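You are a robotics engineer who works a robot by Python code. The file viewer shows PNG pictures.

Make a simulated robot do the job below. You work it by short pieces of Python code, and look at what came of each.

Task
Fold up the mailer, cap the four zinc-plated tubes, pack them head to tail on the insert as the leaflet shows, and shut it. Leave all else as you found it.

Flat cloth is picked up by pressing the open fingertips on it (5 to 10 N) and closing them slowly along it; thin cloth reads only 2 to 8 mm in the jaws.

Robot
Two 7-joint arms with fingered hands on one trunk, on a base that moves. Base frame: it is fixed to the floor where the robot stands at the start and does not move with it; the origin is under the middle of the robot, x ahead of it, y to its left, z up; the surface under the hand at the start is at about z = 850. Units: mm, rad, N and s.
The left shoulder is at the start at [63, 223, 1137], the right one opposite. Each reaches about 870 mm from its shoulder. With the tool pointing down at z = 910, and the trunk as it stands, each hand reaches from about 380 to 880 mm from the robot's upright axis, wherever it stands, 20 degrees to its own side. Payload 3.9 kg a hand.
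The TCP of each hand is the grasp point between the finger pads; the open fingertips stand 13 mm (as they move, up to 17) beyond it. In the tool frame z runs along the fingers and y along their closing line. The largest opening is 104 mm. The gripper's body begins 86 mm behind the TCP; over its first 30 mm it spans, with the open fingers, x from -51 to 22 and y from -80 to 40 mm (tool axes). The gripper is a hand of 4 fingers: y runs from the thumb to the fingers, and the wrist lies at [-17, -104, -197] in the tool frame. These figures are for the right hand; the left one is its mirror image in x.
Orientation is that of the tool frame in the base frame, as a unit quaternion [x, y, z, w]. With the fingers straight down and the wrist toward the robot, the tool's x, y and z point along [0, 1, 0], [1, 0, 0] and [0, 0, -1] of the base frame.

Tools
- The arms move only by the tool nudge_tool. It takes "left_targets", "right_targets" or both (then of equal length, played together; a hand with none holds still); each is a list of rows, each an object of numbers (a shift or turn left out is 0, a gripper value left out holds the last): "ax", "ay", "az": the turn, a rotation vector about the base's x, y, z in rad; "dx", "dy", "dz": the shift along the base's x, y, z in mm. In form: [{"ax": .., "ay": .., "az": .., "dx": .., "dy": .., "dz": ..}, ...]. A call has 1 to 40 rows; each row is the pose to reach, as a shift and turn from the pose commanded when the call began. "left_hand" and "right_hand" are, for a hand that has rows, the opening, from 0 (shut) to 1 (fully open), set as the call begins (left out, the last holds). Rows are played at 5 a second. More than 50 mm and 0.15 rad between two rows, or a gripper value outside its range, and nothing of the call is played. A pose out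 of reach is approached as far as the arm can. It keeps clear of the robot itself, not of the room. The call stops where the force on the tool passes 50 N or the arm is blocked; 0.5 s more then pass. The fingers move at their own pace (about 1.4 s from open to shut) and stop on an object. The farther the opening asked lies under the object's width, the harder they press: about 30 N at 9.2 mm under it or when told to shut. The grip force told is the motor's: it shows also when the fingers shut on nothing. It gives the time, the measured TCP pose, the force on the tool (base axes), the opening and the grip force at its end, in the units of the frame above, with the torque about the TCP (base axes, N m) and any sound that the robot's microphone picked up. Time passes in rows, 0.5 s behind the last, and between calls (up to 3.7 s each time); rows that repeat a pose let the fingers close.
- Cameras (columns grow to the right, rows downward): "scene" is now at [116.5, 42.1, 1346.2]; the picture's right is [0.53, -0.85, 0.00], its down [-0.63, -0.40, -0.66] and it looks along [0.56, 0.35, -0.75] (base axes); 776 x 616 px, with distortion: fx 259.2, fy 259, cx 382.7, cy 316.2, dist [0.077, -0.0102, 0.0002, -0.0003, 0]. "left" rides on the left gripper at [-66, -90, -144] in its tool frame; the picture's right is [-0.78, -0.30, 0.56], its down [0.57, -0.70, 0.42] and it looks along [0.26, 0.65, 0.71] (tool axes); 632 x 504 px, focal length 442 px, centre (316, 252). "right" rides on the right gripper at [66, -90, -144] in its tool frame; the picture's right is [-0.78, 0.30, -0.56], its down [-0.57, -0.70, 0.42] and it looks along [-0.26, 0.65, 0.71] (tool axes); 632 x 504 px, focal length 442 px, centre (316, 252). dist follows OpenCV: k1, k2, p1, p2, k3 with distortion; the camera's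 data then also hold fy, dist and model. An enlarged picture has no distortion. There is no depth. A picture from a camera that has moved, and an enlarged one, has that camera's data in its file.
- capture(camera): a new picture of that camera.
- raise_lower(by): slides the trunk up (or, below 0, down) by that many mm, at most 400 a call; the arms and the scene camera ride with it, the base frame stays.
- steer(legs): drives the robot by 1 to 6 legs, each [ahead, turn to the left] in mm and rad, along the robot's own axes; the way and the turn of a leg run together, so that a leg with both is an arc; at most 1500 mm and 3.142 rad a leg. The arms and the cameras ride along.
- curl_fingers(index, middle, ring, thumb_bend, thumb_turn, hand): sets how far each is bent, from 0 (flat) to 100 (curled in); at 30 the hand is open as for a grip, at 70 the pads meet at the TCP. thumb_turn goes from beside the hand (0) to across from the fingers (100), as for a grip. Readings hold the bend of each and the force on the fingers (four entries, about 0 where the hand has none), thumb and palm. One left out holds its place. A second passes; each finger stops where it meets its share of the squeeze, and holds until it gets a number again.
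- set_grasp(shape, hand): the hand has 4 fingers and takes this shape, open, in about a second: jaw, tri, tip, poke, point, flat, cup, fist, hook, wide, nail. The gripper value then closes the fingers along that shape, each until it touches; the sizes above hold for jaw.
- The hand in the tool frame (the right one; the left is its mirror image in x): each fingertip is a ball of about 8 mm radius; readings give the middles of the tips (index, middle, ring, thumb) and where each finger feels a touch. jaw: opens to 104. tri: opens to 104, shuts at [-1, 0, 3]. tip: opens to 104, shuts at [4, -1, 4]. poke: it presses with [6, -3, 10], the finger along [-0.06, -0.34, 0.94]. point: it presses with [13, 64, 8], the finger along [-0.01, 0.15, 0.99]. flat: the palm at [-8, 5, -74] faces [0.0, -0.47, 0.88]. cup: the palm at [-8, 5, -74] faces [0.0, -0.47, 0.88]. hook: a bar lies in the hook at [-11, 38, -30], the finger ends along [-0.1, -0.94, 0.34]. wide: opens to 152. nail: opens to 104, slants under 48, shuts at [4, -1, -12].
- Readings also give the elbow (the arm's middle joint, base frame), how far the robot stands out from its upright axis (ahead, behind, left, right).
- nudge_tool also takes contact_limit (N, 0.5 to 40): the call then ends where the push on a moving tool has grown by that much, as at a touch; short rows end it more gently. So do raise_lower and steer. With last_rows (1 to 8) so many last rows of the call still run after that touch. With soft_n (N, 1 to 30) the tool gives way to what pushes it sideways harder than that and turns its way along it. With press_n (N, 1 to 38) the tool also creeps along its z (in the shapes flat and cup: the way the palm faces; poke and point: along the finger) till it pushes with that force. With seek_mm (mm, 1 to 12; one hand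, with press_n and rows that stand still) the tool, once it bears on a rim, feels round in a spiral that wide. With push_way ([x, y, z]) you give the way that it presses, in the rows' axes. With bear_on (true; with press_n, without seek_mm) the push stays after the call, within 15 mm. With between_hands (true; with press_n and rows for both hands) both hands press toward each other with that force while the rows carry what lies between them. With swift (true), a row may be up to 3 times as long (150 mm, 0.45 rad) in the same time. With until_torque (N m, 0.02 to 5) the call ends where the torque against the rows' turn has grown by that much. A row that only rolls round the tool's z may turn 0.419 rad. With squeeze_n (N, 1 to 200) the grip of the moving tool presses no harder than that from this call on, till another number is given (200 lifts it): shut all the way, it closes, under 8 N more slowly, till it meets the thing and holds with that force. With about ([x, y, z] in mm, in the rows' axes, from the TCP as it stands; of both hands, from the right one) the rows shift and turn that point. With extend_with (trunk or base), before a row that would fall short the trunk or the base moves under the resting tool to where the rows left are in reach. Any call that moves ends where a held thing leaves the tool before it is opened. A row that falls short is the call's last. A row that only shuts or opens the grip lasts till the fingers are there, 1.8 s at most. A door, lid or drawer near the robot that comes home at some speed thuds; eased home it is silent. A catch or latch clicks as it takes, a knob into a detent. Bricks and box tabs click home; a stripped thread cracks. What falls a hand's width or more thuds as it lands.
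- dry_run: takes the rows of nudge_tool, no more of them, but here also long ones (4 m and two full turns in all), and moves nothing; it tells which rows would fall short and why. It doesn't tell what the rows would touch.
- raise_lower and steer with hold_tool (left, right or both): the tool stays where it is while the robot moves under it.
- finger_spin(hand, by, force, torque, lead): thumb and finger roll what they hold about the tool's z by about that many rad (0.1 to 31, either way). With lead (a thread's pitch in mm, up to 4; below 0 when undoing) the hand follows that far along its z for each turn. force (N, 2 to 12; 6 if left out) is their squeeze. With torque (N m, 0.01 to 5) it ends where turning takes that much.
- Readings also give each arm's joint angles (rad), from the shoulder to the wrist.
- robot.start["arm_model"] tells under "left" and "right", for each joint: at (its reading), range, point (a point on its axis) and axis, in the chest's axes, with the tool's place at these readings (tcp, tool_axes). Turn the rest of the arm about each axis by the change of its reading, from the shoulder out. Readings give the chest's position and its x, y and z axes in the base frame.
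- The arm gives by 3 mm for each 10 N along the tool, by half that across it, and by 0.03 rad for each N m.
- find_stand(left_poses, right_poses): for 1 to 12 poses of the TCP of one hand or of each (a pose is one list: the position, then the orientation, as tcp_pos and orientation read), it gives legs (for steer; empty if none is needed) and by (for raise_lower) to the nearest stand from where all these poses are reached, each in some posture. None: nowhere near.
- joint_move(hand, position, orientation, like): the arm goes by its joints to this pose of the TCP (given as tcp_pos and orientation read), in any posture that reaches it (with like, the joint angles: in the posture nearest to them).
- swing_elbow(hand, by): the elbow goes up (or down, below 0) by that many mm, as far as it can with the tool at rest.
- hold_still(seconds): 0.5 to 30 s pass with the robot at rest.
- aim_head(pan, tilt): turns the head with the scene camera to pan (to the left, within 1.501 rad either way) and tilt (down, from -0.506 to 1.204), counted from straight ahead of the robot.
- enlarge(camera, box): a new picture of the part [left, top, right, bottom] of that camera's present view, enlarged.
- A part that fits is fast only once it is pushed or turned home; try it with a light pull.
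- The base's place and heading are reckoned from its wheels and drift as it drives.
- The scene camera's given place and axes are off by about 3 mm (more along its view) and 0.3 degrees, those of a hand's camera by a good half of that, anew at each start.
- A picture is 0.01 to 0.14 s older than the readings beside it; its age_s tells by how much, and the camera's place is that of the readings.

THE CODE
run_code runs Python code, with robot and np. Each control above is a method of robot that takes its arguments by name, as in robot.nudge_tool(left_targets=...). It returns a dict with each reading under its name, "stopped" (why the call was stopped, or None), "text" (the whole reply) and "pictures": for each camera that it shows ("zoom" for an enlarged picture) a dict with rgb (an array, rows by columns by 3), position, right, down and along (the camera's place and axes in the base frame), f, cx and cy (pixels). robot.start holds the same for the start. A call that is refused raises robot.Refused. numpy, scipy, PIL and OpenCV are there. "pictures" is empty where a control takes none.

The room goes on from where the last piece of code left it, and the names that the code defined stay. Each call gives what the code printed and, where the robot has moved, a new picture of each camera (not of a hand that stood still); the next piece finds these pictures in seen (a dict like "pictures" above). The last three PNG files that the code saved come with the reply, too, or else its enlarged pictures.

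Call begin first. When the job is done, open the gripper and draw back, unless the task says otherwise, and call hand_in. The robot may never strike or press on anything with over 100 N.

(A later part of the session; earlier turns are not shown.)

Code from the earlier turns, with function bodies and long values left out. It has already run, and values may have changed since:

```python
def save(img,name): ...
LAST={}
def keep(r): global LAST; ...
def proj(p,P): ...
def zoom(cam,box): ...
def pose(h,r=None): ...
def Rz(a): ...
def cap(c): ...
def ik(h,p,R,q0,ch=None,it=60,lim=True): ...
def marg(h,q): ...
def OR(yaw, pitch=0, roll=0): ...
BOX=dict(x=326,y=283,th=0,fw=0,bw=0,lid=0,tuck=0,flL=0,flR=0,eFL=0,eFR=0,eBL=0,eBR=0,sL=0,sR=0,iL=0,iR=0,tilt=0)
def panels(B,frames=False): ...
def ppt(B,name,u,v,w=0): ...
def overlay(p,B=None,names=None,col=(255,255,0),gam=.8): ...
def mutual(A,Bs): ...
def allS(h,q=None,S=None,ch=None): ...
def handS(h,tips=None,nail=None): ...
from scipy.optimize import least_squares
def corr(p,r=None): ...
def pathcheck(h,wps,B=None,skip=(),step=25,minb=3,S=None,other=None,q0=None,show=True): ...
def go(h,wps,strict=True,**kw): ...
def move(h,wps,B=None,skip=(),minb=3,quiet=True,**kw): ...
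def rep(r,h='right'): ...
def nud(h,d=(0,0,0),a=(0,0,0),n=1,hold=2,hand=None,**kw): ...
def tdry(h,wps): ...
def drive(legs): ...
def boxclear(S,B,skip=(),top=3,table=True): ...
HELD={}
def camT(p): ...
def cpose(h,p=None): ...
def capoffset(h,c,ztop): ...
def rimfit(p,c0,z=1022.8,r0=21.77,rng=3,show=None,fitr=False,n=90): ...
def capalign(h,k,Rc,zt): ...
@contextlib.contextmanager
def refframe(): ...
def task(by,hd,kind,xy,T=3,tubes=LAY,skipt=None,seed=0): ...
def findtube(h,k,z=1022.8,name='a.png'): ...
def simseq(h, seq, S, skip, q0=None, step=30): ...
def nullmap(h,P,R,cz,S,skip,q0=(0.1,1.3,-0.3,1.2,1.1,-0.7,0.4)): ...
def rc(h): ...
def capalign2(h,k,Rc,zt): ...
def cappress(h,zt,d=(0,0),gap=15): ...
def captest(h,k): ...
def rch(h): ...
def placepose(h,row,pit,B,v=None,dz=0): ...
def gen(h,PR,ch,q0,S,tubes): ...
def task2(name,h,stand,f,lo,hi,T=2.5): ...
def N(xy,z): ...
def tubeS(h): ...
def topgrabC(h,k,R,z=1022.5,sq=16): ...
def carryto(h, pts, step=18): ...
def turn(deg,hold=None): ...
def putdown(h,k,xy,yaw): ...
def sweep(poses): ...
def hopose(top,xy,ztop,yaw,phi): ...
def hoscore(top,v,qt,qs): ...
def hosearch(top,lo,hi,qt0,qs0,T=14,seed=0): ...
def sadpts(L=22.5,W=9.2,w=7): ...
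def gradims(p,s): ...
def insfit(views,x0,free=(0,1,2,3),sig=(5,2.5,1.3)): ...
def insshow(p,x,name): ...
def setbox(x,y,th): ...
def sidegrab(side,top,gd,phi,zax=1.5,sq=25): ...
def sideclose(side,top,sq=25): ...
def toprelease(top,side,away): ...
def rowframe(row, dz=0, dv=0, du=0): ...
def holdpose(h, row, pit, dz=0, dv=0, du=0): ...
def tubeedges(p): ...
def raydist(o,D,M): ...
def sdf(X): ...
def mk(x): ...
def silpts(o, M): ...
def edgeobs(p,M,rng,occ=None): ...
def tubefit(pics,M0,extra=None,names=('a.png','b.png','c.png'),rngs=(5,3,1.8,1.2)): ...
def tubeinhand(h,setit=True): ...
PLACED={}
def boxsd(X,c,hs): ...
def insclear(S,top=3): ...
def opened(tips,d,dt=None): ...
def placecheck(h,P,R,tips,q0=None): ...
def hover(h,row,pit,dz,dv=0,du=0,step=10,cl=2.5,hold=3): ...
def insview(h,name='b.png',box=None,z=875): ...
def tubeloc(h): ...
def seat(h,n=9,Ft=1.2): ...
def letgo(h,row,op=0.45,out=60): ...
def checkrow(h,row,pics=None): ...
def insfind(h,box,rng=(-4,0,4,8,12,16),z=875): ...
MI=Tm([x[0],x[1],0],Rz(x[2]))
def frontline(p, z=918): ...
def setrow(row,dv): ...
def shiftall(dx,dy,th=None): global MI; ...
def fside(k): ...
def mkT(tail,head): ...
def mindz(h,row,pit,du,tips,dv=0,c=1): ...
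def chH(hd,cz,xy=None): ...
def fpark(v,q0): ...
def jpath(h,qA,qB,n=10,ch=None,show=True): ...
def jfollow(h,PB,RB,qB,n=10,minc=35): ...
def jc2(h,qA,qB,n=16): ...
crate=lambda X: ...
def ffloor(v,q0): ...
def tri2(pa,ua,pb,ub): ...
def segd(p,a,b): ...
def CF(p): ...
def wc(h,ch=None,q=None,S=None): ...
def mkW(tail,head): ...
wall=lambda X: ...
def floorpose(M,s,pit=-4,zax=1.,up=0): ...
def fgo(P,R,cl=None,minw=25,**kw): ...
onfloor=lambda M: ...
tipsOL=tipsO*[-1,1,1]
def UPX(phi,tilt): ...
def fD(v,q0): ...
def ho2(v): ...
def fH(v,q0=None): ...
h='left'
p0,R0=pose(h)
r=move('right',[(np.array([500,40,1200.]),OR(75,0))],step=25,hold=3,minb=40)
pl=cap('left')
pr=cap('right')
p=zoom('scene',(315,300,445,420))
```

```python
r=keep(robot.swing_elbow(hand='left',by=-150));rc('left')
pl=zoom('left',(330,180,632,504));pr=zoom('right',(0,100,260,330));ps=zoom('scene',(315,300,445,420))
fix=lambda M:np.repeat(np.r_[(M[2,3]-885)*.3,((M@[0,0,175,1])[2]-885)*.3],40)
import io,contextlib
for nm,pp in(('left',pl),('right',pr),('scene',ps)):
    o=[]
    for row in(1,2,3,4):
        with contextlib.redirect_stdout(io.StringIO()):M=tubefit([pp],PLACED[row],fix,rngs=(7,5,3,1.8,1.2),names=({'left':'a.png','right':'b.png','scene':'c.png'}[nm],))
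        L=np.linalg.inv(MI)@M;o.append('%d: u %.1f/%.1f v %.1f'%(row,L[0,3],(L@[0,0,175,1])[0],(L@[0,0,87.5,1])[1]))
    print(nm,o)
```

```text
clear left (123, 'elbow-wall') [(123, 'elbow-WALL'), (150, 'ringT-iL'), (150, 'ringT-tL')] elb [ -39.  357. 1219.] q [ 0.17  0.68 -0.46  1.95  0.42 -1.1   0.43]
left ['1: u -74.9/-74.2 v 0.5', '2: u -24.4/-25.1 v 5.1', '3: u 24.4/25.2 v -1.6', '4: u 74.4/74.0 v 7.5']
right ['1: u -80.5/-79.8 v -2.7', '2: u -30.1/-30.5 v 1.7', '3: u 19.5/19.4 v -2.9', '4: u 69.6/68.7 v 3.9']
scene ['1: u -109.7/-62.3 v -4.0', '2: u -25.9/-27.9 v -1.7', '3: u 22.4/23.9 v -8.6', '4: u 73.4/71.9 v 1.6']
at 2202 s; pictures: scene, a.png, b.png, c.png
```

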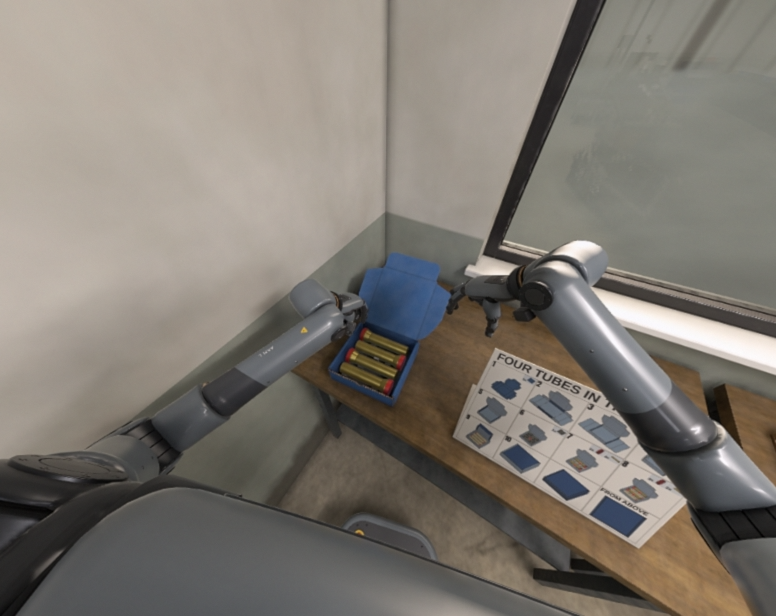

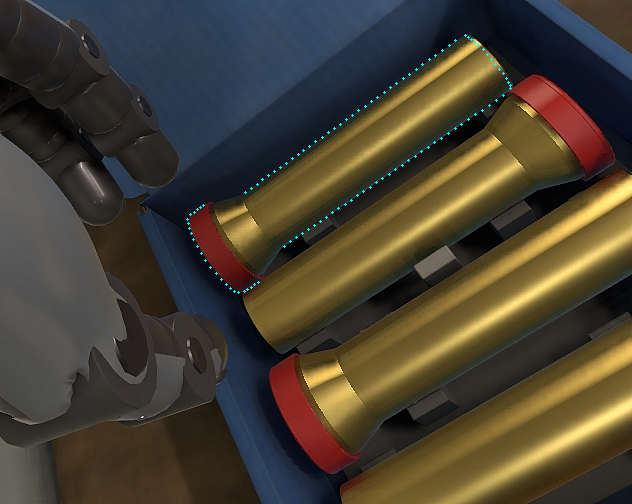

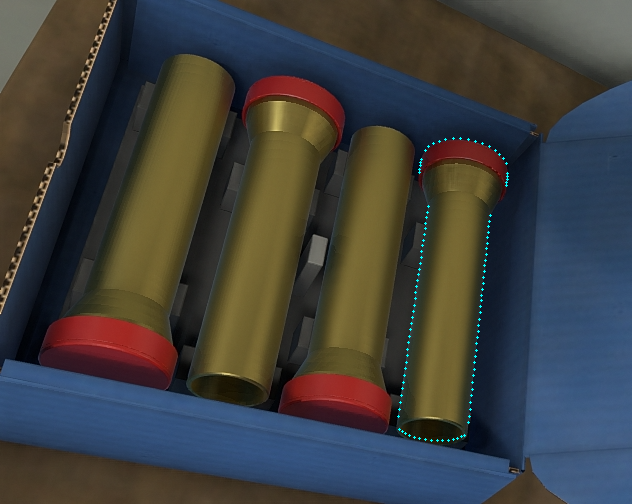

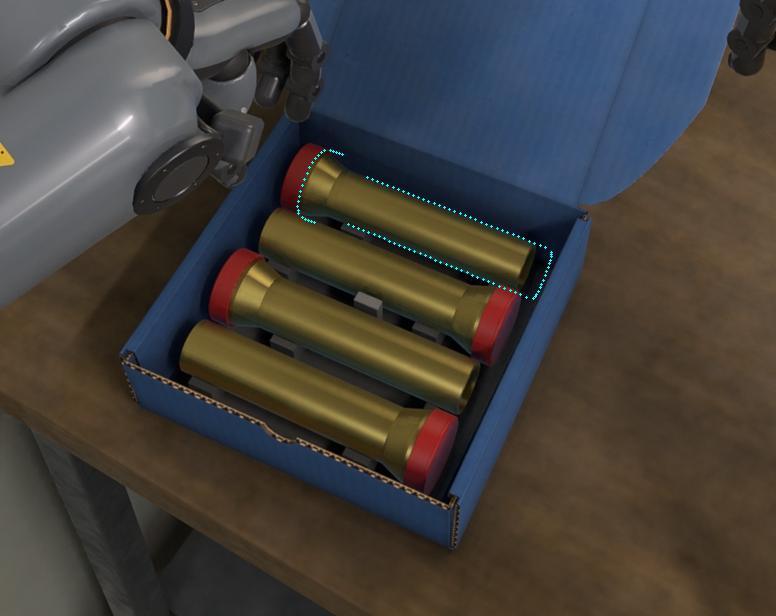

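```python
for row,dv in((1,-1),(2,3.5),(3,-2.5),(4,5.5)):setrow(row,dv)
```

```text
at 2202 s; pictures: none, as the robot has not moved
```

```python
pl=cap('left');pr=cap('right');ps=corr(zoom('scene',(320,235,480,415)))
save(overlay(pl,names=('lid','tuck','flL','flR','bw')),'a.png');save(overlay(pr,names=('lid','tuck','flL','flR','bw','fw','tL','tR')),'b.png');save(overlay(ps,names=('lid','tuck','flL','flR','bw','fw','tL','tR')),'c.png')
print({k:v.round() for k,v in panels(BOX).items() if k in('tuck','flR')})
```

```text
{'tuck': array([[ 736.,  211., 1060.],
       [ 772.,  216., 1091.],
       [ 780.,  231., 1100.],
       [ 758.,  397., 1100.],
       [ 746.,  410., 1091.],
       [ 710.,  405., 1060.]]), 'flR': array([[ 577.,  185.,  919.],
       [ 580.,  176.,  921.],
       [ 587.,  167.,  926.],
       [ 600.,  158.,  937.],
       [ 625.,  146.,  956.],
       [ 653.,  136.,  979.],
       [ 724.,  146., 1042.],
       [ 732.,  206., 1055.]])}
at 2202 s; pictures: a.png, b.png, c.png
```

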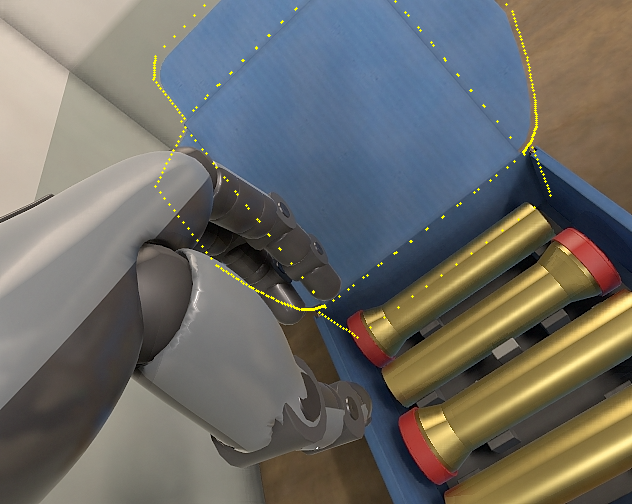

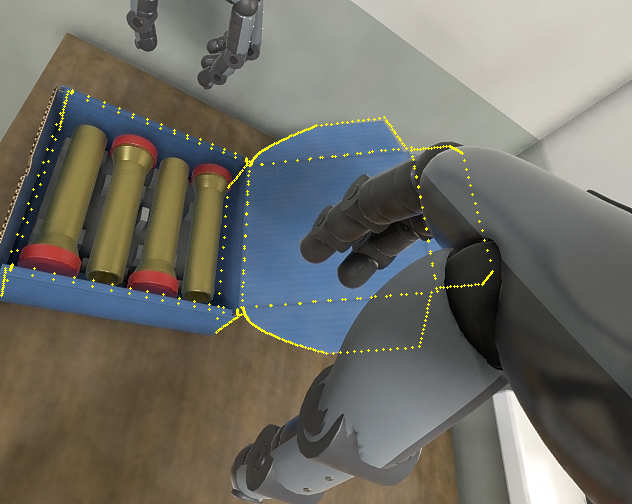

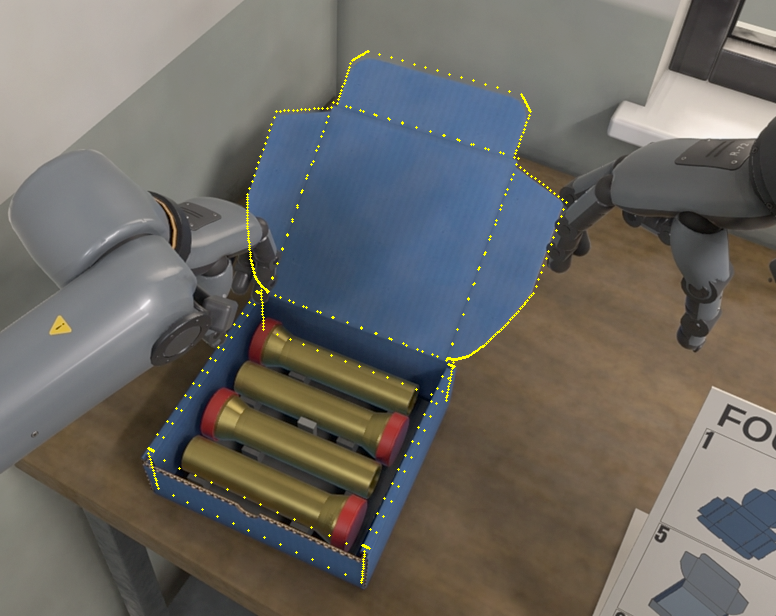

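```python
def jawtips(h,op):
    # fingertips of the jaw for an opening value
    y=np.interp(op,[0,.37,1],[8,27,59.5]);m=1 if h=='right' else -1
    xs=np.array([np.interp(op,[0,1],[7,12]),-11.2,np.interp(op,[0,1],[-30,-35])])
    return np.array([[xs[0]*m,y,3.6],[xs[1]*m,y,4],[xs[2]*m,y,.2],[0,-y-.7,np.interp(op,[0,1],[3,1])]])
def hookpose(h,a,v,pit,op=1,yaw=None):
    B=W_(BOX,lid=a);yaw=BOX['th'] if yaw is None else yaw;R=OR(yaw,pit);U=Rz(BOX['th']).apply([1,0,0]);f=R.apply([0,0,1]);y=R.apply([0,1,0])
    E=ppt(B,'tuck',454,v);e=(E-ppt(B,'tuck',444,v))/10
    tip=E+y*10+f*16 if e@y>0 else ppt(B,'tuck',438,v,-9.5)
    return tip-R.apply(jawtips(h,op)[1]),R,B
W_=lambda B,**k:dict(B,**k)
for bx,by,hd in((-49,-57,19),(-8,-43,19),(0,-10,10)):
  for cz in(1400,1320,1240):
    ch=chH(hd,cz,np.array([bx,by]));o=[]
    for pit in(0,12):
        P,R,B=hookpose('left',-48,0,pit);q,e,_=ik('left',P,R,np.array([.9,.3,-.4,.8,.3,-1.1,.5]),ch);S=allS('left',q,handS('left',jawtips('left',1)),ch)
        o.append((round(e),q.round(2).tolist(),boxclear(S,B,[('index','tuck'),('middle','tuck'),('ring','tuck')],1)))
    print(bx,cz,*o)
```

```text
-49 1400 (50, [1.39, 0.11, -1.53, 0.2, 1.65, -0.69, 0.2], [(3, 'middleT-lid')]) (5, [1.38, 0.21, -1.82, 0.4, 1.54, -0.36, 0.56], [(36, 'thumbT-lid')])
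-49 1320 (31, [1.51, 0.29, -1.52, 0.46, 1.57, -0.79, 0.34], [(24, 'middleT-lid')]) (0, [1.23, 0.15, -0.46, 0.52, 0.46, -0.77, 0.27], [(33, 'thumbT-lid')])
-49 1240 (24, [1.61, 0.37, -1.47, 0.54, 1.57, -0.91, 0.35], [(28, 'middleT-lid')]) (0, [1.28, 0.19, -0.41, 0.65, 0.46, -0.94, 0.27], [(33, 'thumbT-lid')])
-8 1400 (0, [1.16, 0.12, -0.47, 0.53, 0.48, -0.91, 0.26], [(52, 'middleT-lid')]) (0, [0.92, 0.17, -0.48, 0.84, 0.29, -0.78, 0.39], [(33, 'thumbT-lid')])
-8 1320 (0, [1.18, 0.17, -0.41, 0.73, 0.46, -1.12, 0.27], [(52, 'middleT-lid')]) (0, [0.97, 0.22, -0.44, 1.0, 0.32, -0.97, 0.38], [(33, 'thumbT-lid')])
-8 1240 (0, [1.29, 0.21, -0.38, 0.76, 0.5, -1.26, 0.27], [(52, 'middleT-lid')]) (0, [1.06, 0.25, -0.39, 1.07, 0.37, -1.13, 0.36], [(33, 'thumbT-lid')])
0 1400 (0, [0.84, 0.3, -0.38, 1.05, 0.34, -1.13, 0.39], [(52, 'middleT-lid')]) (0, [0.69, 0.32, -0.41, 1.19, 0.19, -0.92, 0.49], [(33, 'thumbT-lid')])
0 1320 (0, [0.92, 0.33, -0.33, 1.15, 0.37, -1.31, 0.38], [(52, 'middleT-lid')]) (0, [0.76, 0.35, -0.35, 1.32, 0.24, -1.11, 0.46], [(33, 'thumbT-lid')])
0 1240 (0, [1.04, 0.36, -0.29, 1.17, 0.41, -1.45, 0.37], [(52, 'middleT-lid')]) (0, [0.87, 0.38, -0.31, 1.37, 0.3, -1.27, 0.43], [(33, 'thumbT-lid')])
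at 2202 s; pictures: none, as the robot has not moved
```

```python
def holdlid(h,B,v,s=212,pit=0):
    R=OR(B['th'],pit-(B['lid']+B['bw']-90));return ppt(B,'lid',177.5+s,v),R
def pushflap(h,B,phi,s=168,d=43,yaw=0,pit=0,op=1,w=-9.5):
    n='flL' if h=='left' else 'flR';sg=1 if h=='left' else -1;Bq=W_(B,**{n:phi});R=OR(B['th']+yaw,pit-(B['lid']+B['bw']-90))
    return ppt(Bq,n,177.5+s,sg*(102.5+d),w)-R.apply(jawtips(h,op)[0]),R,Bq
B0=W_(BOX,lid=1);Q0={'left':np.array([.6,.5,-.45,1.5,.4,-1.2,.4]),'right':np.array([1.1,.2,-1.1,1.2,.3,-1.6,1.3])}
for cz in(1446,1380):
  ch=chH(19,cz)
  for hp,hh,v in(('right','left',50),('left','right',-50)):
    P,R=holdlid(hh,B0,v);q,e,_=ik(hh,P,R,Q0[hh],ch);SH=allS(hh,q,handS(hh,jawtips(hh,.03)),ch)
    print(cz,'holder',hh,q.round(2),round(e),marg(hh,q),boxclear(SH,B0,[(f,p_) for f in('index','middle','ring','thumb') for p_ in('lid','tuck')],2))
    for yaw in ((0,25) if hp=='right' else (0,-20)):
      for phi in(0,45,90,130):
        P,R,Bq=pushflap(hp,B0,phi,yaw=yaw);q,e,_=ik(hp,P,R,Q0[hp],ch);S=allS(hp,q,handS(hp,jawtips(hp,1)),ch)
        print('    ',hp,yaw,phi,q.round(2),round(e),boxclear(S,Bq,[('index','flL'),('index','flR')],2),mutual(S,SH))
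```

```text
1446 holder left [ 0.64  0.47 -0.46  1.45  0.48 -1.2   0.36] 0 (0.8, 6) [(6, 'palm-tuck'), (16, 'ringT-flL')]
     right 0 0 [ 0.77  0.44 -1.06  1.6   0.24 -1.44  1.38] 0 [(3, 'middleT-flR'), (33, 'indexP-lid')] (51, 'cam/cam')
     right 0 45 [ 0.73  0.44 -1.08  1.69  0.2  -1.51  1.43] 0 [(17, 'middleT-flR'), (35, 'indexT-lid')] (63, 'cam/fore')
     right 0 90 [ 0.75  0.36 -1.12  1.67  0.18 -1.55  1.47] 0 [(23, 'middleD-flR'), (35, 'indexT-lid')] (44, 'cam/fore')
     right 0 130 [ 0.8   0.28 -1.13  1.56  0.19 -1.54  1.48] 0 [(15, 'middleD-flR'), (26, 'middleD-lid')] (22, 'cam/fore')
     right 25 0 [ 0.74  0.63 -1.03  1.7   0.44 -1.13  0.96] 0 [(11, 'middleT-flR'), (35, 'indexT-lid')] (112, 'cam/cam')
     right 25 45 [ 0.7   0.64 -1.05  1.8   0.38 -1.19  1.02] 0 [(22, 'middle2-flR'), (35, 'indexT-lid')] (123, 'cam/cam')
     right 25 90 [ 0.72  0.57 -1.09  1.8   0.34 -1.24  1.07] 0 [(19, 'middleD-flR'), (32, 'middleD-lid')] (103, 'cam/fore')
     right 25 130 [ 0.77  0.49 -1.11  1.71  0.34 -1.24  1.08] 0 [(7, 'middleD-flR'), (17, 'middleD-lid')] (76, 'cam/fore')
1446 holder right [ 1.08  0.11 -1.06  1.07  0.36 -1.36  1.34] 0 (0.51, 2) [(6, 'palm-tuck'), (15, 'ringT-flR')]
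     left 0 0 [ 0.46  0.63 -0.34  1.49  0.63 -1.09  0.18] 0 [(3, 'middleT-flL'), (33, 'indexP-lid')] (51, 'cam/cam')
     left 0 45 [ 0.35  0.66 -0.31  1.65  0.61 -1.12  0.22] 0 [(17, 'middleT-flL'), (35, 'indexT-lid')] (68, 'cam/cam')
     left 0 90 [ 0.28  0.65 -0.32  1.76  0.55 -1.16  0.28] 0 [(23, 'middleD-flL'), (35, 'indexT-lid')] (65, 'cam/fore')
     left 0 130 [ 0.29  0.61 -0.37  1.78  0.48 -1.18  0.34] 0 [(15, 'middleD-flL'), (26, 'middleD-lid')] (39, 'cam/fore')
     left -20 0 [ 0.57  0.71 -0.35  1.31  1.03 -1.07 -0.33] 0 [(10, 'middleT-flL'), (17, 'wristback-WALL')] (96, 'fore/cam')
     left -20 45 [ 0.45  0.75 -0.31  1.49  1.01 -1.09 -0.27] 0 [(22, 'middleT-flL'), (26, 'wristback-WALL')] (105, 'fore/cam')
     left -20 90 [ 0.36  0.75 -0.31  1.64  0.94 -1.1  -0.19] 0 [(20, 'middleD-flL'), (34, 'middleD-lid')] (97, 'fore/cam')
     left -20 130 [ 0.37  0.71 -0.34  1.67  0.87 -1.11 -0.12] 0 [(9, 'middleD-flL'), (18, 'middleD-lid')] (76, 'fore/cam')
1380 holder left [ 0.71  0.49 -0.41  1.53  0.53 -1.35  0.37] 0 (0.66, 6) [(6, 'palm-tuck'), (16, 'ringT-flL')]
     right 0 0 [ 0.82  0.45 -0.97  1.71  0.31 -1.58  1.33] 0 [(3, 'middleT-flR'), (33, 'indexP-lid')] (51, 'cam/cam')
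     right 0 45 [ 0.79  0.44 -0.99  1.8   0.27 -1.65  1.37] 0 [(17, 'middleT-flR'), (35, 'indexT-lid')] (61, 'cam/fore')
     right 0 90 [ 0.81  0.37 -1.03  1.77  0.25 -1.69  1.41] 0 [(23, 'middleD-flR'), (35, 'indexT-lid')] (41, 'cam/fore')
     right 0 130 [ 0.87  0.29 -1.05  1.66  0.26 -1.68  1.43] 0 [(15, 'middleD-flR'), (26, 'middleD-lid')] (15, 'cam/fore')
     right 25 0 [ 0.79  0.65 -0.93  1.81  0.52 -1.28  0.92] 0 [(11, 'middleT-flR'), (35, 'indexT-lid')] (112, 'cam/cam')
     right 25 45 [ 0.74  0.65 -0.95  1.91  0.47 -1.34  0.97] 0 [(22, 'middle2-flR'), (35, 'indexT-lid')] (123, 'cam/cam')
     right 25 90 [ 0.76  0.58 -0.98  1.9   0.42 -1.38  1.02] 0 [(19, 'middleD-flR'), (32, 'middleD-lid')] (102, 'cam/fore')
     right 25 130 [ 0.82  0.5  -1.01  1.81  0.42 -1.38  1.03] 0 [(7, 'middleD-flR'), (17, 'middleD-lid')] (74, 'cam/fore')
1380 holder right [ 1.14  0.14 -0.98  1.17  0.4  -1.49  1.29] 0 (0.52, 6) [(6, 'palm-tuck'), (15, 'ringT-flR')]
     left 0 0 [ 0.51  0.67 -0.28  1.59  0.67 -1.24  0.2 ] 0 [(3, 'middleT-flL'), (33, 'indexP-lid')] (51, 'cam/cam')
     left 0 45 [ 0.4   0.69 -0.24  1.74  0.66 -1.28  0.23] 0 [(17, 'middleT-flL'), (35, 'indexT-lid')] (68, 'cam/cam')
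     left 0 90 [ 0.34  0.68 -0.25  1.86  0.6  -1.31  0.29] 0 [(23, 'middleD-flL'), (35, 'indexT-lid')] (63, 'cam/fore')
     left 0 130 [ 0.35  0.63 -0.3   1.88  0.55 -1.34  0.35] 0 [(15, 'middleD-flL'), (26, 'middleD-lid')] (37, 'cam/fore')
     left -20 0 [ 0.61  0.75 -0.29  1.42  1.03 -1.21 -0.27] 0 [(10, 'middleT-flL'), (17, 'wristback-WALL')] (97, 'fore/cam')
     left -20 45 [ 0.48  0.78 -0.24  1.59  1.02 -1.23 -0.22] 0 [(22, 'middleT-flL'), (26, 'wristback-WALL')] (106, 'fore/cam')
     left -20 90 [ 0.41  0.78 -0.23  1.73  0.97 -1.25 -0.14] 0 [(20, 'middleD-flL'), (34, 'middleD-lid')] (99, 'fore/cam')
     left -20 130 [ 0.42  0.74 -0.27  1.77  0.91 -1.26 -0.07] 0 [(9, 'middleD-flL'), (18, 'middleD-lid')] (78, 'fore/cam')
at 2202 s; pictures: none, as the robot has not moved
```

```python
r=move('right',[(np.array([520,-70,1290.]),OR(40,5))],step=30,minb=40);rc('right')
h='left';r=move(h,[(np.array([480,300,1200.]),OR(7,15))],step=30,hand=1.0,squeeze_n=200,minb=40);rc(h)
r=keep(robot.raise_lower(by=-85));rc(h);rc('right')
P,R,B=hookpose(h,-48,5,18);up=np.array([0,0,45.]);U=Rz(BOX['th']).apply([1,0,0]);Vv=Rz(BOX['th']).apply([0,1,0])
Ppre=P+U*7
c=pathcheck(h,[(np.r_[600,305,1170],R),(Ppre+up,R),(Ppre,R)]);print(c['q'].round(2),tdry(h,[(np.r_[600,305,1170],R),(Ppre+up,R),(Ppre,R)])[:200],P)
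```

```text
right box (95, 'thumbT-LEAF') other (217, 'indexD/cam') room (161, 'palm-leaf') marg (0.2, 4) e0
   clear right (230, 'palm-leaf') [(164, 'thumbT-LEAF'), (340, 'indexT-flR'), (368, 'indexT-lid')] elb [ 271. -396. 1272.] q [ 0.36  0.83 -0.18  2.31  0.8  -1.52  0.45]
left box (123, 'elbow-WALL') other (277, 'cam/cam') room (123, 'elbow-wall') marg (0.48, 4) e0
   clear left (128, 'elbow-wall') [(128, 'elbow-WALL'), (226, 'middleT-lid'), (229, 'middleT-tuck')] elb [  12.  355. 1225.] q [ 0.32  0.61 -0.43  2.04  0.3  -1.18  0.55]
   clear left (130, 'elbow-wall') [(130, 'elbow-WALL'), (162, 'middleT-lid'), (171, 'ringT-flL')] elb [  13.  351. 1138.] q [ 0.32  0.6  -0.42  2.03  0.3  -1.18  0.54]
   clear right (148, 'palm-leaf') [(85, 'thumbT-LEAF'), (284, 'indexT-flR'), (318, 'indexT-lid')] elb [ 273. -395. 1188.] q [ 0.36  0.83 -0.18  2.31  0.8  -1.52  0.45]
left box (4, 'indexD-tuck') other (219, 'cam/indexD') room (131, 'elbow-wall') marg (0.38, 4) e0
[ 1.19  0.14 -0.64  0.42  0.51 -0.5   0.36] every row is in reach
left fingertips at the last pose, as now bent (base frame): [[791.0, 298.0, 1089.0], [790.0, 322.0, 1089.0], [785.0, 345.0, 1092.0], [677.0, 295.0, 1055.0]] [ 727.0762141   302.33244757 1073.18102152]
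at 2208 s; pictures: scene, right, left
```

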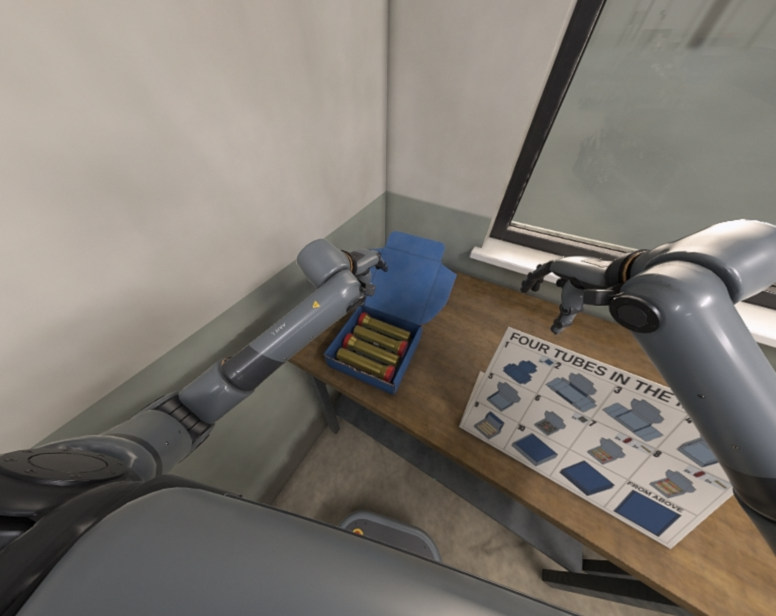

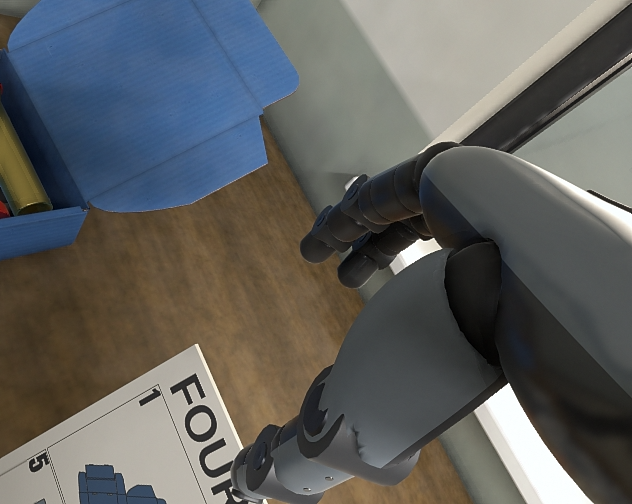

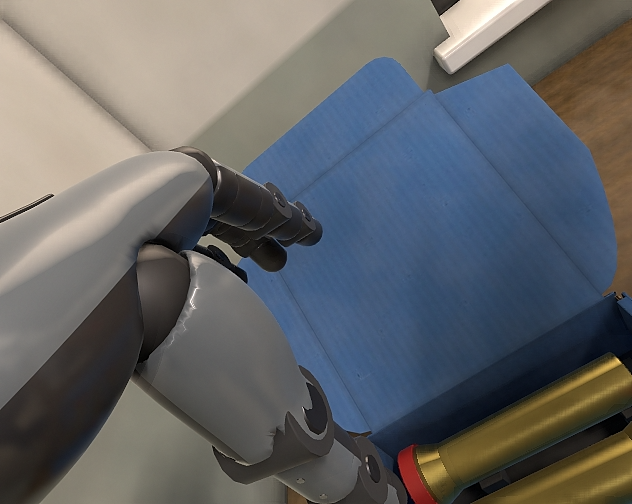

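```python
r=go(h,[(np.r_[600,305,1170],R),(Ppre+up,R)],step=22,hold=2,quiet=True);rep(r,h);rc(h)
pl=cap(h);save(overlay(pl,names=('lid','tuck','flL','flR')),'a.png')
```

```text
None [732.8, 303.1, 1117.7] F [-0.4, -0.2, -0.1] op 95.6 0.2 [0.1, 0.0, 0.0, 0.1, 0.1, 0.1] []
   clear left (221, 'palm-wall') [(31, 'indexT-tuck'), (52, 'thumbT-lid'), (105, 'thumbT-flR')] elb [ 227.  254. 1270.] q [ 1.15  0.21 -0.58  0.63  0.45 -0.67  0.39]
at 2215 s; pictures: scene, left, a.png
```

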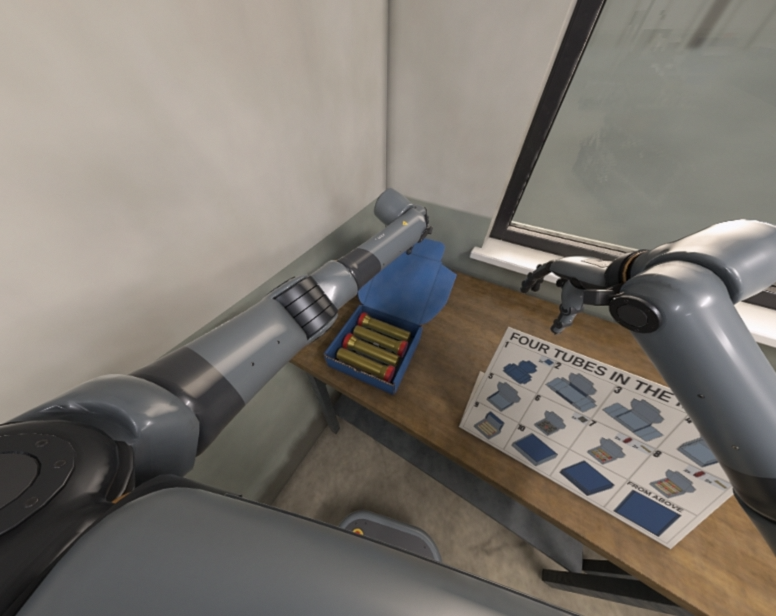

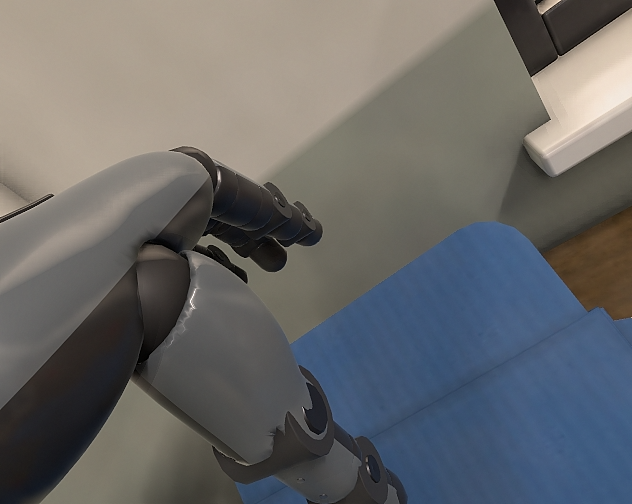

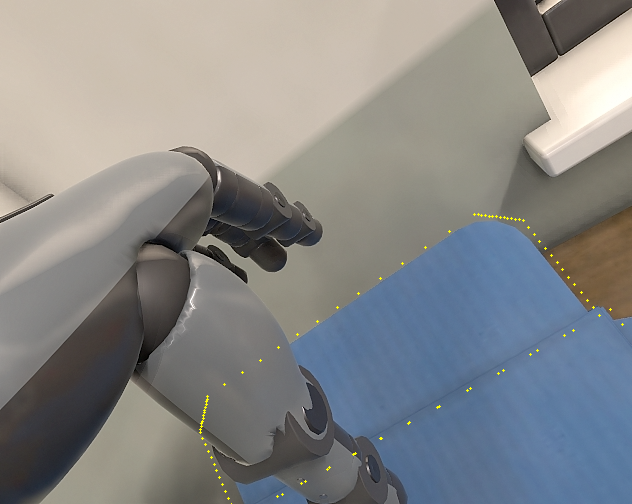

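```python
print(LAST['left_fingertips'])
r=go(h,[(Ppre+[0,0,-3],R)],step=8,hold=1,quiet=True,contact_limit=2);rep(r,h);assert not r['stopped']
wps=[hookpose(h,a,5,np.interp(a,[-48,-20,0],[18,10,5]))[:2] for a in(-46,-40,-33,-26,-19)]
wps=[(P_+[0,0,-3],R_) for P_,R_ in wps]
r=go(h,wps,step=7,hold=3,quiet=True,contact_limit=5);rep(r,h);print(r.get('left_touch'),r.get('left_mean force'));rc(h)
pr=cap('right');save(overlay(pr,W_(BOX,lid=-19),names=('lid','tuck','flL','flR')),'a.png')
```

```text
[[-13.1, 58.4, 3.0], [10.9, 60.2, 4.0], [35.0, 59.4, 0.4], [0.5, -59.8, 1.0]]
None [734.5, 302.8, 1071.0] F [-0.5, -0.7, -0.2] op 95.7 0.0 [0.0, 0.1, 0.0, 0.0, 0.1, 0.1] []
stopped in row 7 (left hand): the force on the tool changed by as much as was asked; the commanded pose now lies on the row's line, as far along as the tool got [711.3, 299.2, 1092.9] F [4.2, 0.3, 3.8] op 93.3 0.0 [5.0, 0.0, 0.1, 0.0, 0.1, 0.0] []
[[-12.1, 52.2, -3.2], None, None, None] None
   clear left (219, 'elbow-wall') [(-1, 'middleT-tuck'), (49, 'thumbT-lid'), (96, 'ringT-flL')] elb [ 203.  272. 1232.] q [ 1.01  0.24 -0.55  0.84  0.37 -0.72  0.43]
at 2223 s; pictures: scene, left, a.png
```

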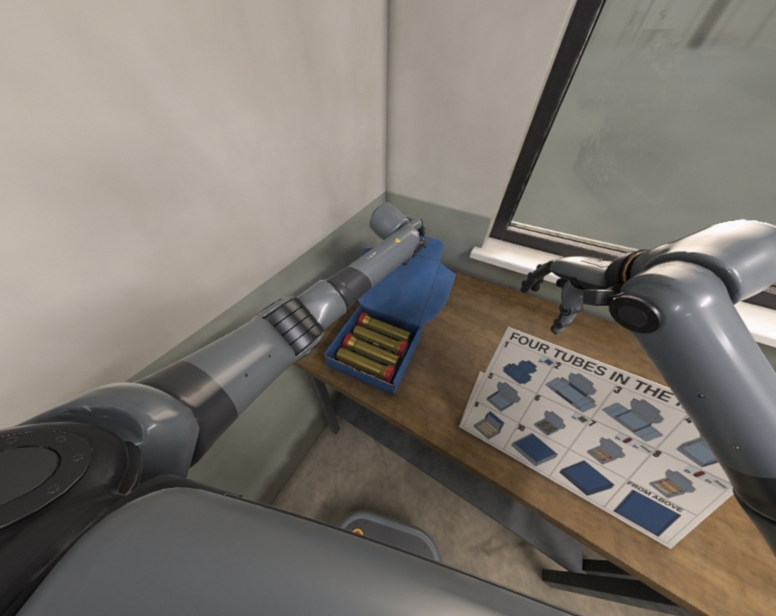

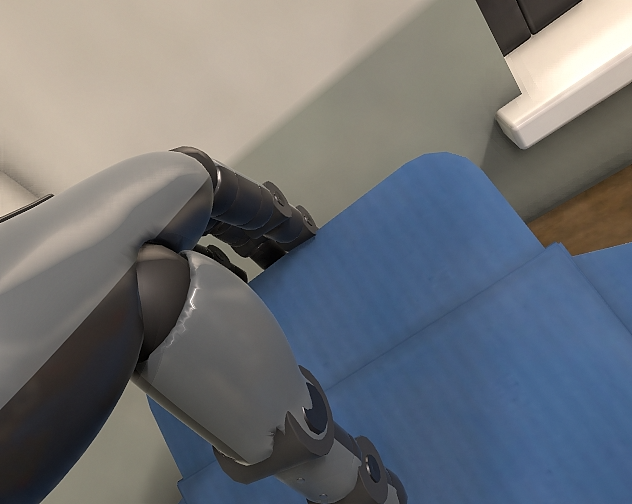

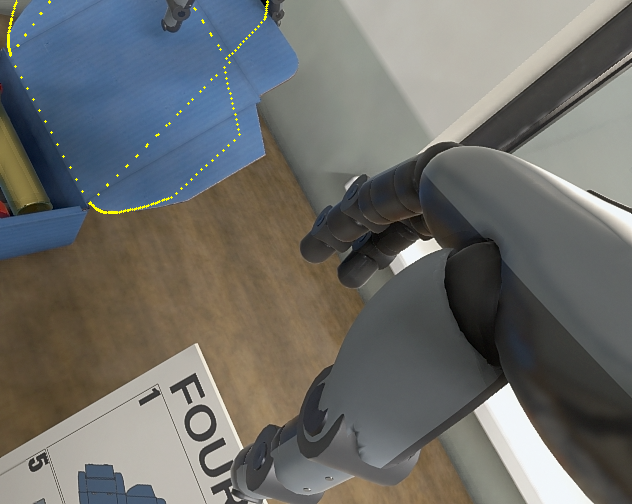

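```python
p0,R0=pose(h)
r=go(h,[(p0+U*10+[0,0,3],R0),(p0+U*12+[0,0,50],R0),(p0-U*70+[0,0,80],OR(7.5,25))],step=10,hold=1,quiet=True);rep(r,h);rc(h)
r=keep(robot.set_grasp(shape='hook',hand='left'));print(r['left_fingertips'],r['left_bend'],r['left_opening'])
pl=cap(h);save(overlay(pl,names=('lid','tuck','flL','flR')),'a.png')
```

```text
None [637.8, 290.2, 1171.0] F [0.1, -0.9, 0.3] op 93.0 0.2 [0.0, 0.0, 0.0, 0.0, 0.1, 0.0] []
   clear left (174, 'elbow-wall') [(111, 'middleT-tuck'), (127, 'middleT-lid'), (152, 'ringT-flL')] elb [ 138.  311. 1180.] q [ 0.73  0.38 -0.46  1.49  0.22 -0.97  0.52]
[[-11.3, 36.5, -13.8], [10.8, 41.2, -7.0], [32.9, 34.5, -13.9], [-49.3, 48.2, -41.8]] [57.0, 48.0, 55.0, 77.0, 13.0] 40.1
at 2231 s; pictures: scene, left, a.png
```

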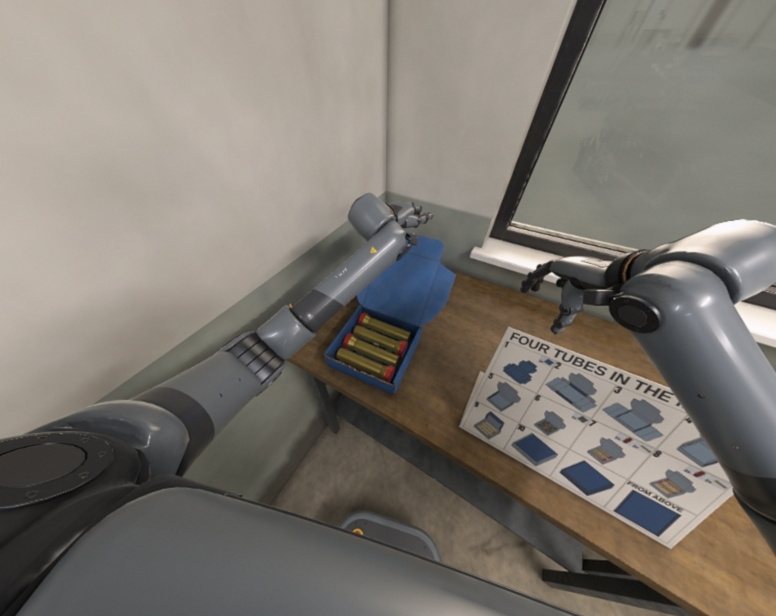

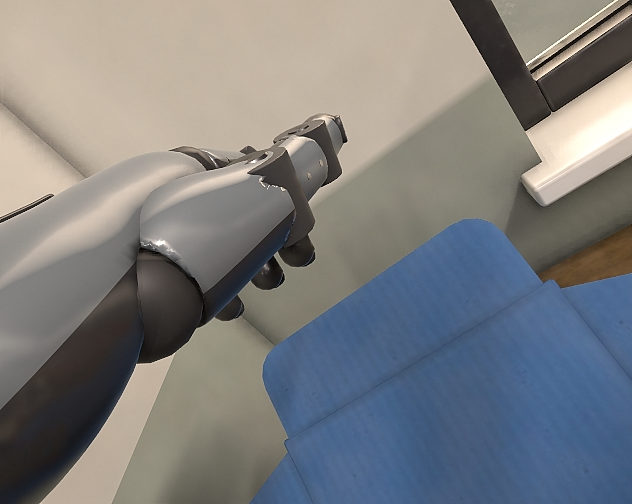

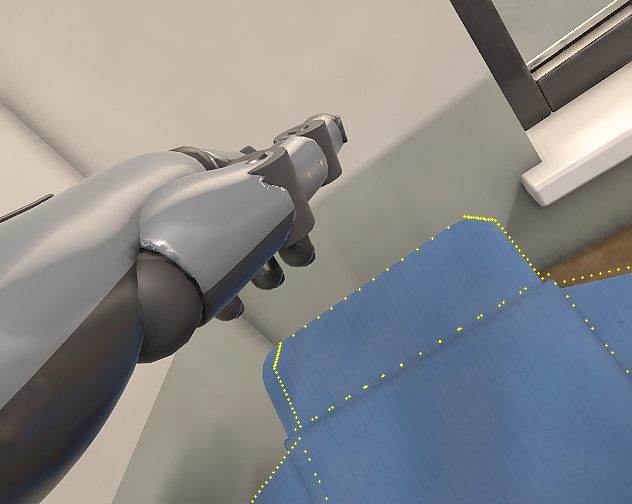

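```python
r=keep(robot.raise_lower(by=-80,hold_tool='both'));print(r['stopped'],r['chest position']);rc(h);rc('right')
HT=np.array(LAST['left_fingertips'])
def hook2(a,pit,v=0,dl=5):
    B=W_(BOX,lid=a);R=OR(BOX['th'],pit);return ppt(B,'tuck',452-dl,v,-9.5)-R.apply(HT[0]),R,B
P,R,B=hook2(-48,40);Ppre=P+U*17+[0,0,-4]
wps=[(Ppre+[-25,0,55],R),(Ppre+[0,0,35],R),(Ppre,R)]
c=pathcheck(h,wps);print(c['q'].round(2),tdry(h,wps)[:260],P)
for a,pit in((-48,40),(-25,38),(0,35),(20,30),(42,25)):
    P,R,B=hook2(a,pit,dl=np.interp(a,[-48,0],[5,12]));q,e,_=ik(h,P,R,c['q']);print(a,P.round(),q.round(2),boxclear(allS(h,q),B,[('index','tuck')],3))
```

```text
None [-48.5, -57.3, 1281.8]
   clear left (165, 'elbow-wall') [(130, 'middleT-tuck'), (138, 'middleT-lid'), (163, 'ringT-flL')] elb [ 161.  326. 1137.] q [ 0.86  0.42 -0.43  1.53  0.31 -1.12  0.5 ]
   clear right (135, 'elbow-leaf') [(85, 'thumbT-LEAF'), (284, 'indexT-flR'), (318, 'indexT-lid')] elb [ 314. -379. 1144.] q [ 0.56  0.85 -0.11  2.29  0.96 -1.69  0.49]
left box (-5, 'thumbD-tuck') other (212, 'cam/indexD') room (169, 'elbow-wall') marg (0.17, 4) e0
[ 1.22  0.02  0.08  0.21 -0.33 -0.02  0.45] every row is in reach
left fingertips at the last pose, as now bent (base frame): [[786.0, 316.0, 1084.0], [789.0, 337.0, 1081.0], [779.0, 358.0, 1082.0], [786.0, 276.0, 1112.0]] [ 752.8091168   321.95387257 1054.1299784 ]
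-48 [ 753.  322. 1054.] [ 1.    0.21 -0.52  0.61 -0.24 -0.19  0.92] [(-1, 'ringD-tuck'), (27, 'thumbP-lid'), (74, 'palm-flL')]
-25 [ 668.  311. 1120.] [ 0.79  0.58 -0.68  1.41  0.06 -0.63  0.89] [(0, 'ringT-tuck'), (41, 'ringT-lid'), (73, 'ringT-flL')]
0 [ 556.  296. 1148.] [ 0.58  0.8  -0.59  1.95  0.15 -0.9   0.89] [(-1, 'ringT-tuck'), (37, 'ringT-lid'), (71, 'ringT-flL')]
20 [ 464.  284. 1139.] [ 0.36  0.95 -0.5   2.28  0.21 -1.05  0.92] [(-2, 'ringT-tuck'), (36, 'middleT-lid'), (63, 'elbow-WALL')]
42 [ 373.  272. 1094.] [ 0.    0.92 -0.38  2.51  0.14 -1.09  0.83] [(-2, 'ringT-tuck'), (33, 'middleT-lid'), (72, 'ringT-flL')]
at 2233 s; pictures: scene
```

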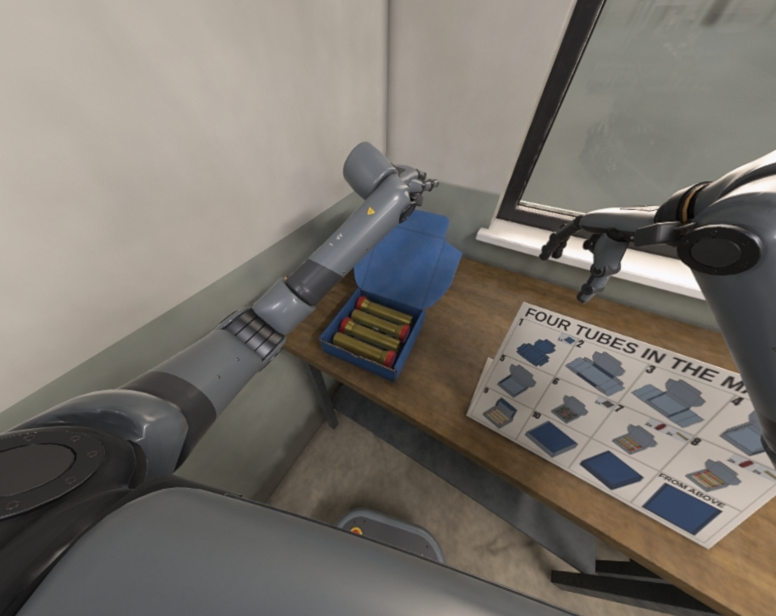

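```python
drive([(35,0)]);rc(h);rc('right')
P,R,B=hook2(-48,40,v=-15);Ppre=P+U*16+[0,0,-2]
wps=[(Ppre+[-25,0,60],R),(Ppre+[0,0,32],R)]
c=pathcheck(h,wps);print(c['q'].round(2));assert c['ok']
r=go(h,wps,step=18,hold=2,quiet=True);rep(r,h);rc(h)
pl=cap(h);save(overlay(pl,names=('lid','tuck','flL','flR')),'a.png')
```

```text
drive [-14.8, -48.0, 0.332] None []
   clear left (153, 'elbow-wall') [(104, 'middleT-tuck'), (125, 'middleT-lid'), (148, 'ringT-flL')] elb [ 193.  336. 1136.] q [ 0.86  0.42 -0.43  1.52  0.31 -1.12  0.5 ]
   clear right (104, 'elbow-leaf') [(72, 'thumbT-LEAF'), (257, 'indexT-flR'), (292, 'indexT-lid')] elb [ 346. -368. 1146.] q [ 0.56  0.85 -0.11  2.29  0.96 -1.69  0.49]
left box (14, 'ringT-tuck') other (205, 'cam/indexD') room (159, 'elbow-wall') marg (0.6, 2) e0
[ 0.89  0.2  -0.43  0.93 -0.12 -0.41  0.69]
None [768.3, 308.1, 1087.2] F [-0.7, 0.5, 0.0] op 40.1 0.0 [0.0, 0.0, 0.0, 0.1, 0.0, 0.0] []
   clear left (209, 'fore-table') [(16, 'ringT-tuck'), (61, 'thumbP-lid'), (90, 'thumbP-flR')] elb [ 220.  275. 1123.] q [ 0.89  0.2  -0.42  0.94 -0.12 -0.42  0.67]
at 2236 s; pictures: scene, right, left, a.png
```

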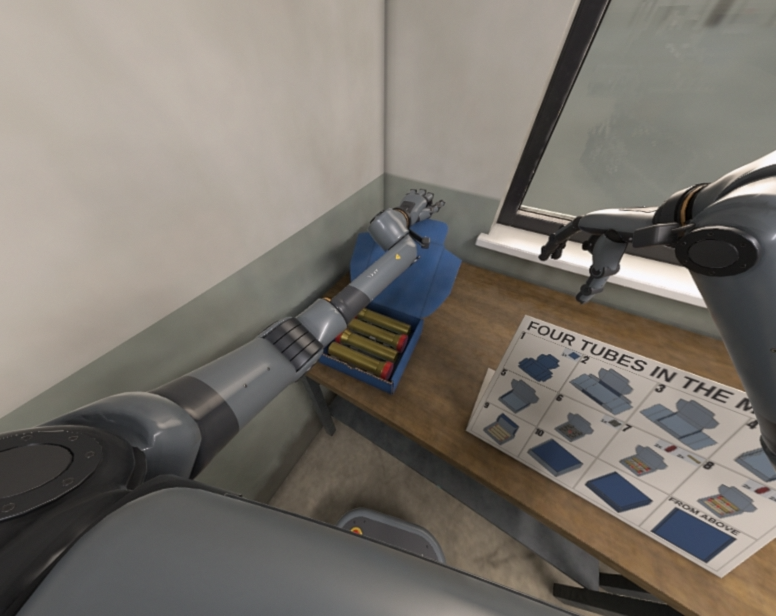

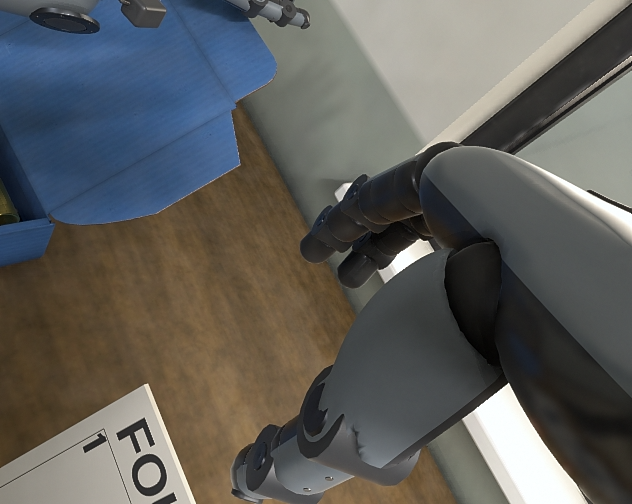

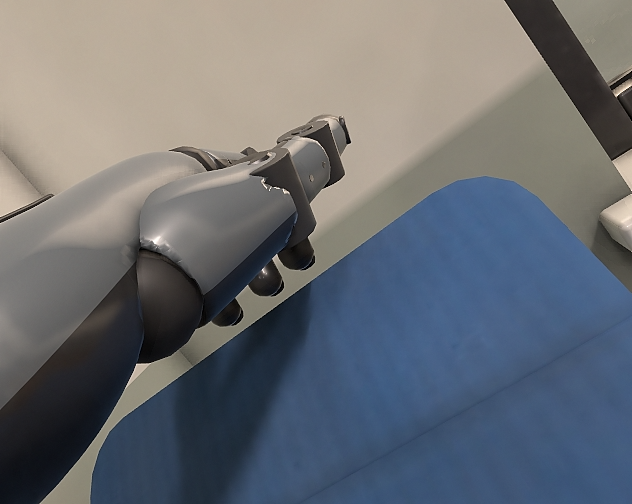

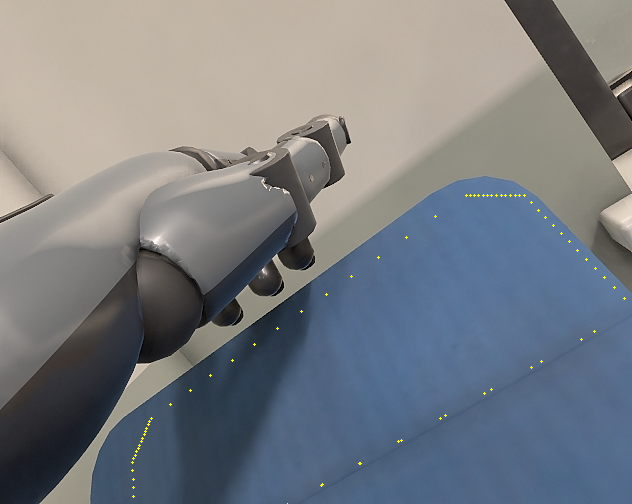

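```python
pr=cap('right');pl=cap('left')
def edgefit(B,pics,keys,names,prior=None,rng=(10,6,4,2.5),skipfn=None,show=True):
    # fit free outline edges of the lid parts by the blue/not-blue border
    def pts(B):
        Fm=panels(B,True);out=[]
        E={'tuck':[((454,-75),(454,75)),((398,98),(432,98)),((398,-98),(432,-98))],'flL':[((278,161),(360,161)),((368,153),(383,111)),((208,134.5),(232,146.5))],'flR':[((278,-161),(360,-161)),((368,-153),(383,-111)),((208,-134.5),(232,-146.5))]}
        for n in names:
            for a,b in E[n]:
                for t in np.linspace(0,1,9):
                    l=np.array(a)+(np.array(b,float)-a)*t;d=np.array(b,float)-a;d/=np.linalg.norm(d)
                    out.append(((Fm[n]@np.r_[l,0,1])[:3],(Fm[n]@np.r_[l+d*3,0,1])[:3]))
        return np.array(out)
    from scipy.ndimage import map_coordinates,gaussian_filter
    ims=[]
    for p in pics:
        a=p['rgb'].astype(float)+8;ims.append(gaussian_filter((a[...,2]-a[...,0])/(a[...,2]+a[...,0]),.7))
    x=np.array([B[k] for k in keys],float)
    for rg in rng:
        Bq=W_(B,**dict(zip(keys,x)));Q=pts(Bq);O=[]
        for p,im in zip(pics,ims):
            a=proj(p,Q[:,0]);t=proj(p,Q[:,1])-a;t/=np.linalg.norm(t,axis=1)[:,None];nn=np.c_[-t[:,1],t[:,0]];o=[]
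            for i in range(len(a)):
                sc=p['f']/np.linalg.norm(Q[i,0]-p['position']);s=np.arange(-rg*sc-2,rg*sc+2,.5);uv=a[i]+s[:,None]*nn[i]
                if uv.min()<1 or uv[:,0].max()>im.shape[1]-2 or uv[:,1].max()>im.shape[0]-2:continue
                f=map_coordinates(im,[uv[:,1],uv[:,0]],order=1);lo,hi=sorted([f[:3].mean(),f[-3:].mean()])
                if hi<.22 or lo>.12 or hi-lo<.15:continue
                k=np.abs(np.gradient(f)).argmax();o.append((i,uv[k],nn[i],sc))
            O.append(o)
        def res(y):
            Q=pts(W_(B,**dict(zip(keys,y))));e=[]
            for p,o in zip(pics,O):
                if o:a=proj(p,Q[[k[0] for k in o],0]);e+=[(a[j]-k[1])@k[2]/k[3] for j,k in enumerate(o)]
            return np.r_[e,[(y[keys.index(k)]-B[k])/s for k,s in(prior or {}).items()]]
        s=least_squares(res,x,loss='soft_l1',f_scale=1.5);x=s.x
    Bq=W_(B,**{k:round(float(v),1) for k,v in zip(keys,x)});print({k:Bq[k] for k in keys},'n',[len(o) for o in O],'med %.1f'%np.median(np.abs(s.fun)))
    if show:
        for p,nm in zip(pics,('a.png','b.png','c.png')):save(overlay(p,Bq,names=('lid','tuck','flL','flR','bw','fw')),nm)
    return Bq
ps=corr(zoom('scene',(310,190,480,400)))
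Bq=edgefit(BOX,[pl,pr,ps],['x','y','lid','tuck'],['tuck','flR','flL'],prior=dict(x=2,y=2,tuck=3))
```

```text
code430:21: RuntimeWarning: invalid value encountered in divide
  a=proj(p,Q[:,0]);t=proj(p,Q[:,1])-a;t/=np.linalg.norm(t,axis=1)[:,None];nn=np.c_[-t[:,1],t[:,0]];o=[]
{'x': 443.0, 'y': 273.4, 'lid': -43.8, 'tuck': -4.0} n [16, 40, 59] med 0.5
at 2236 s; pictures: a.png, b.png, c.png
```

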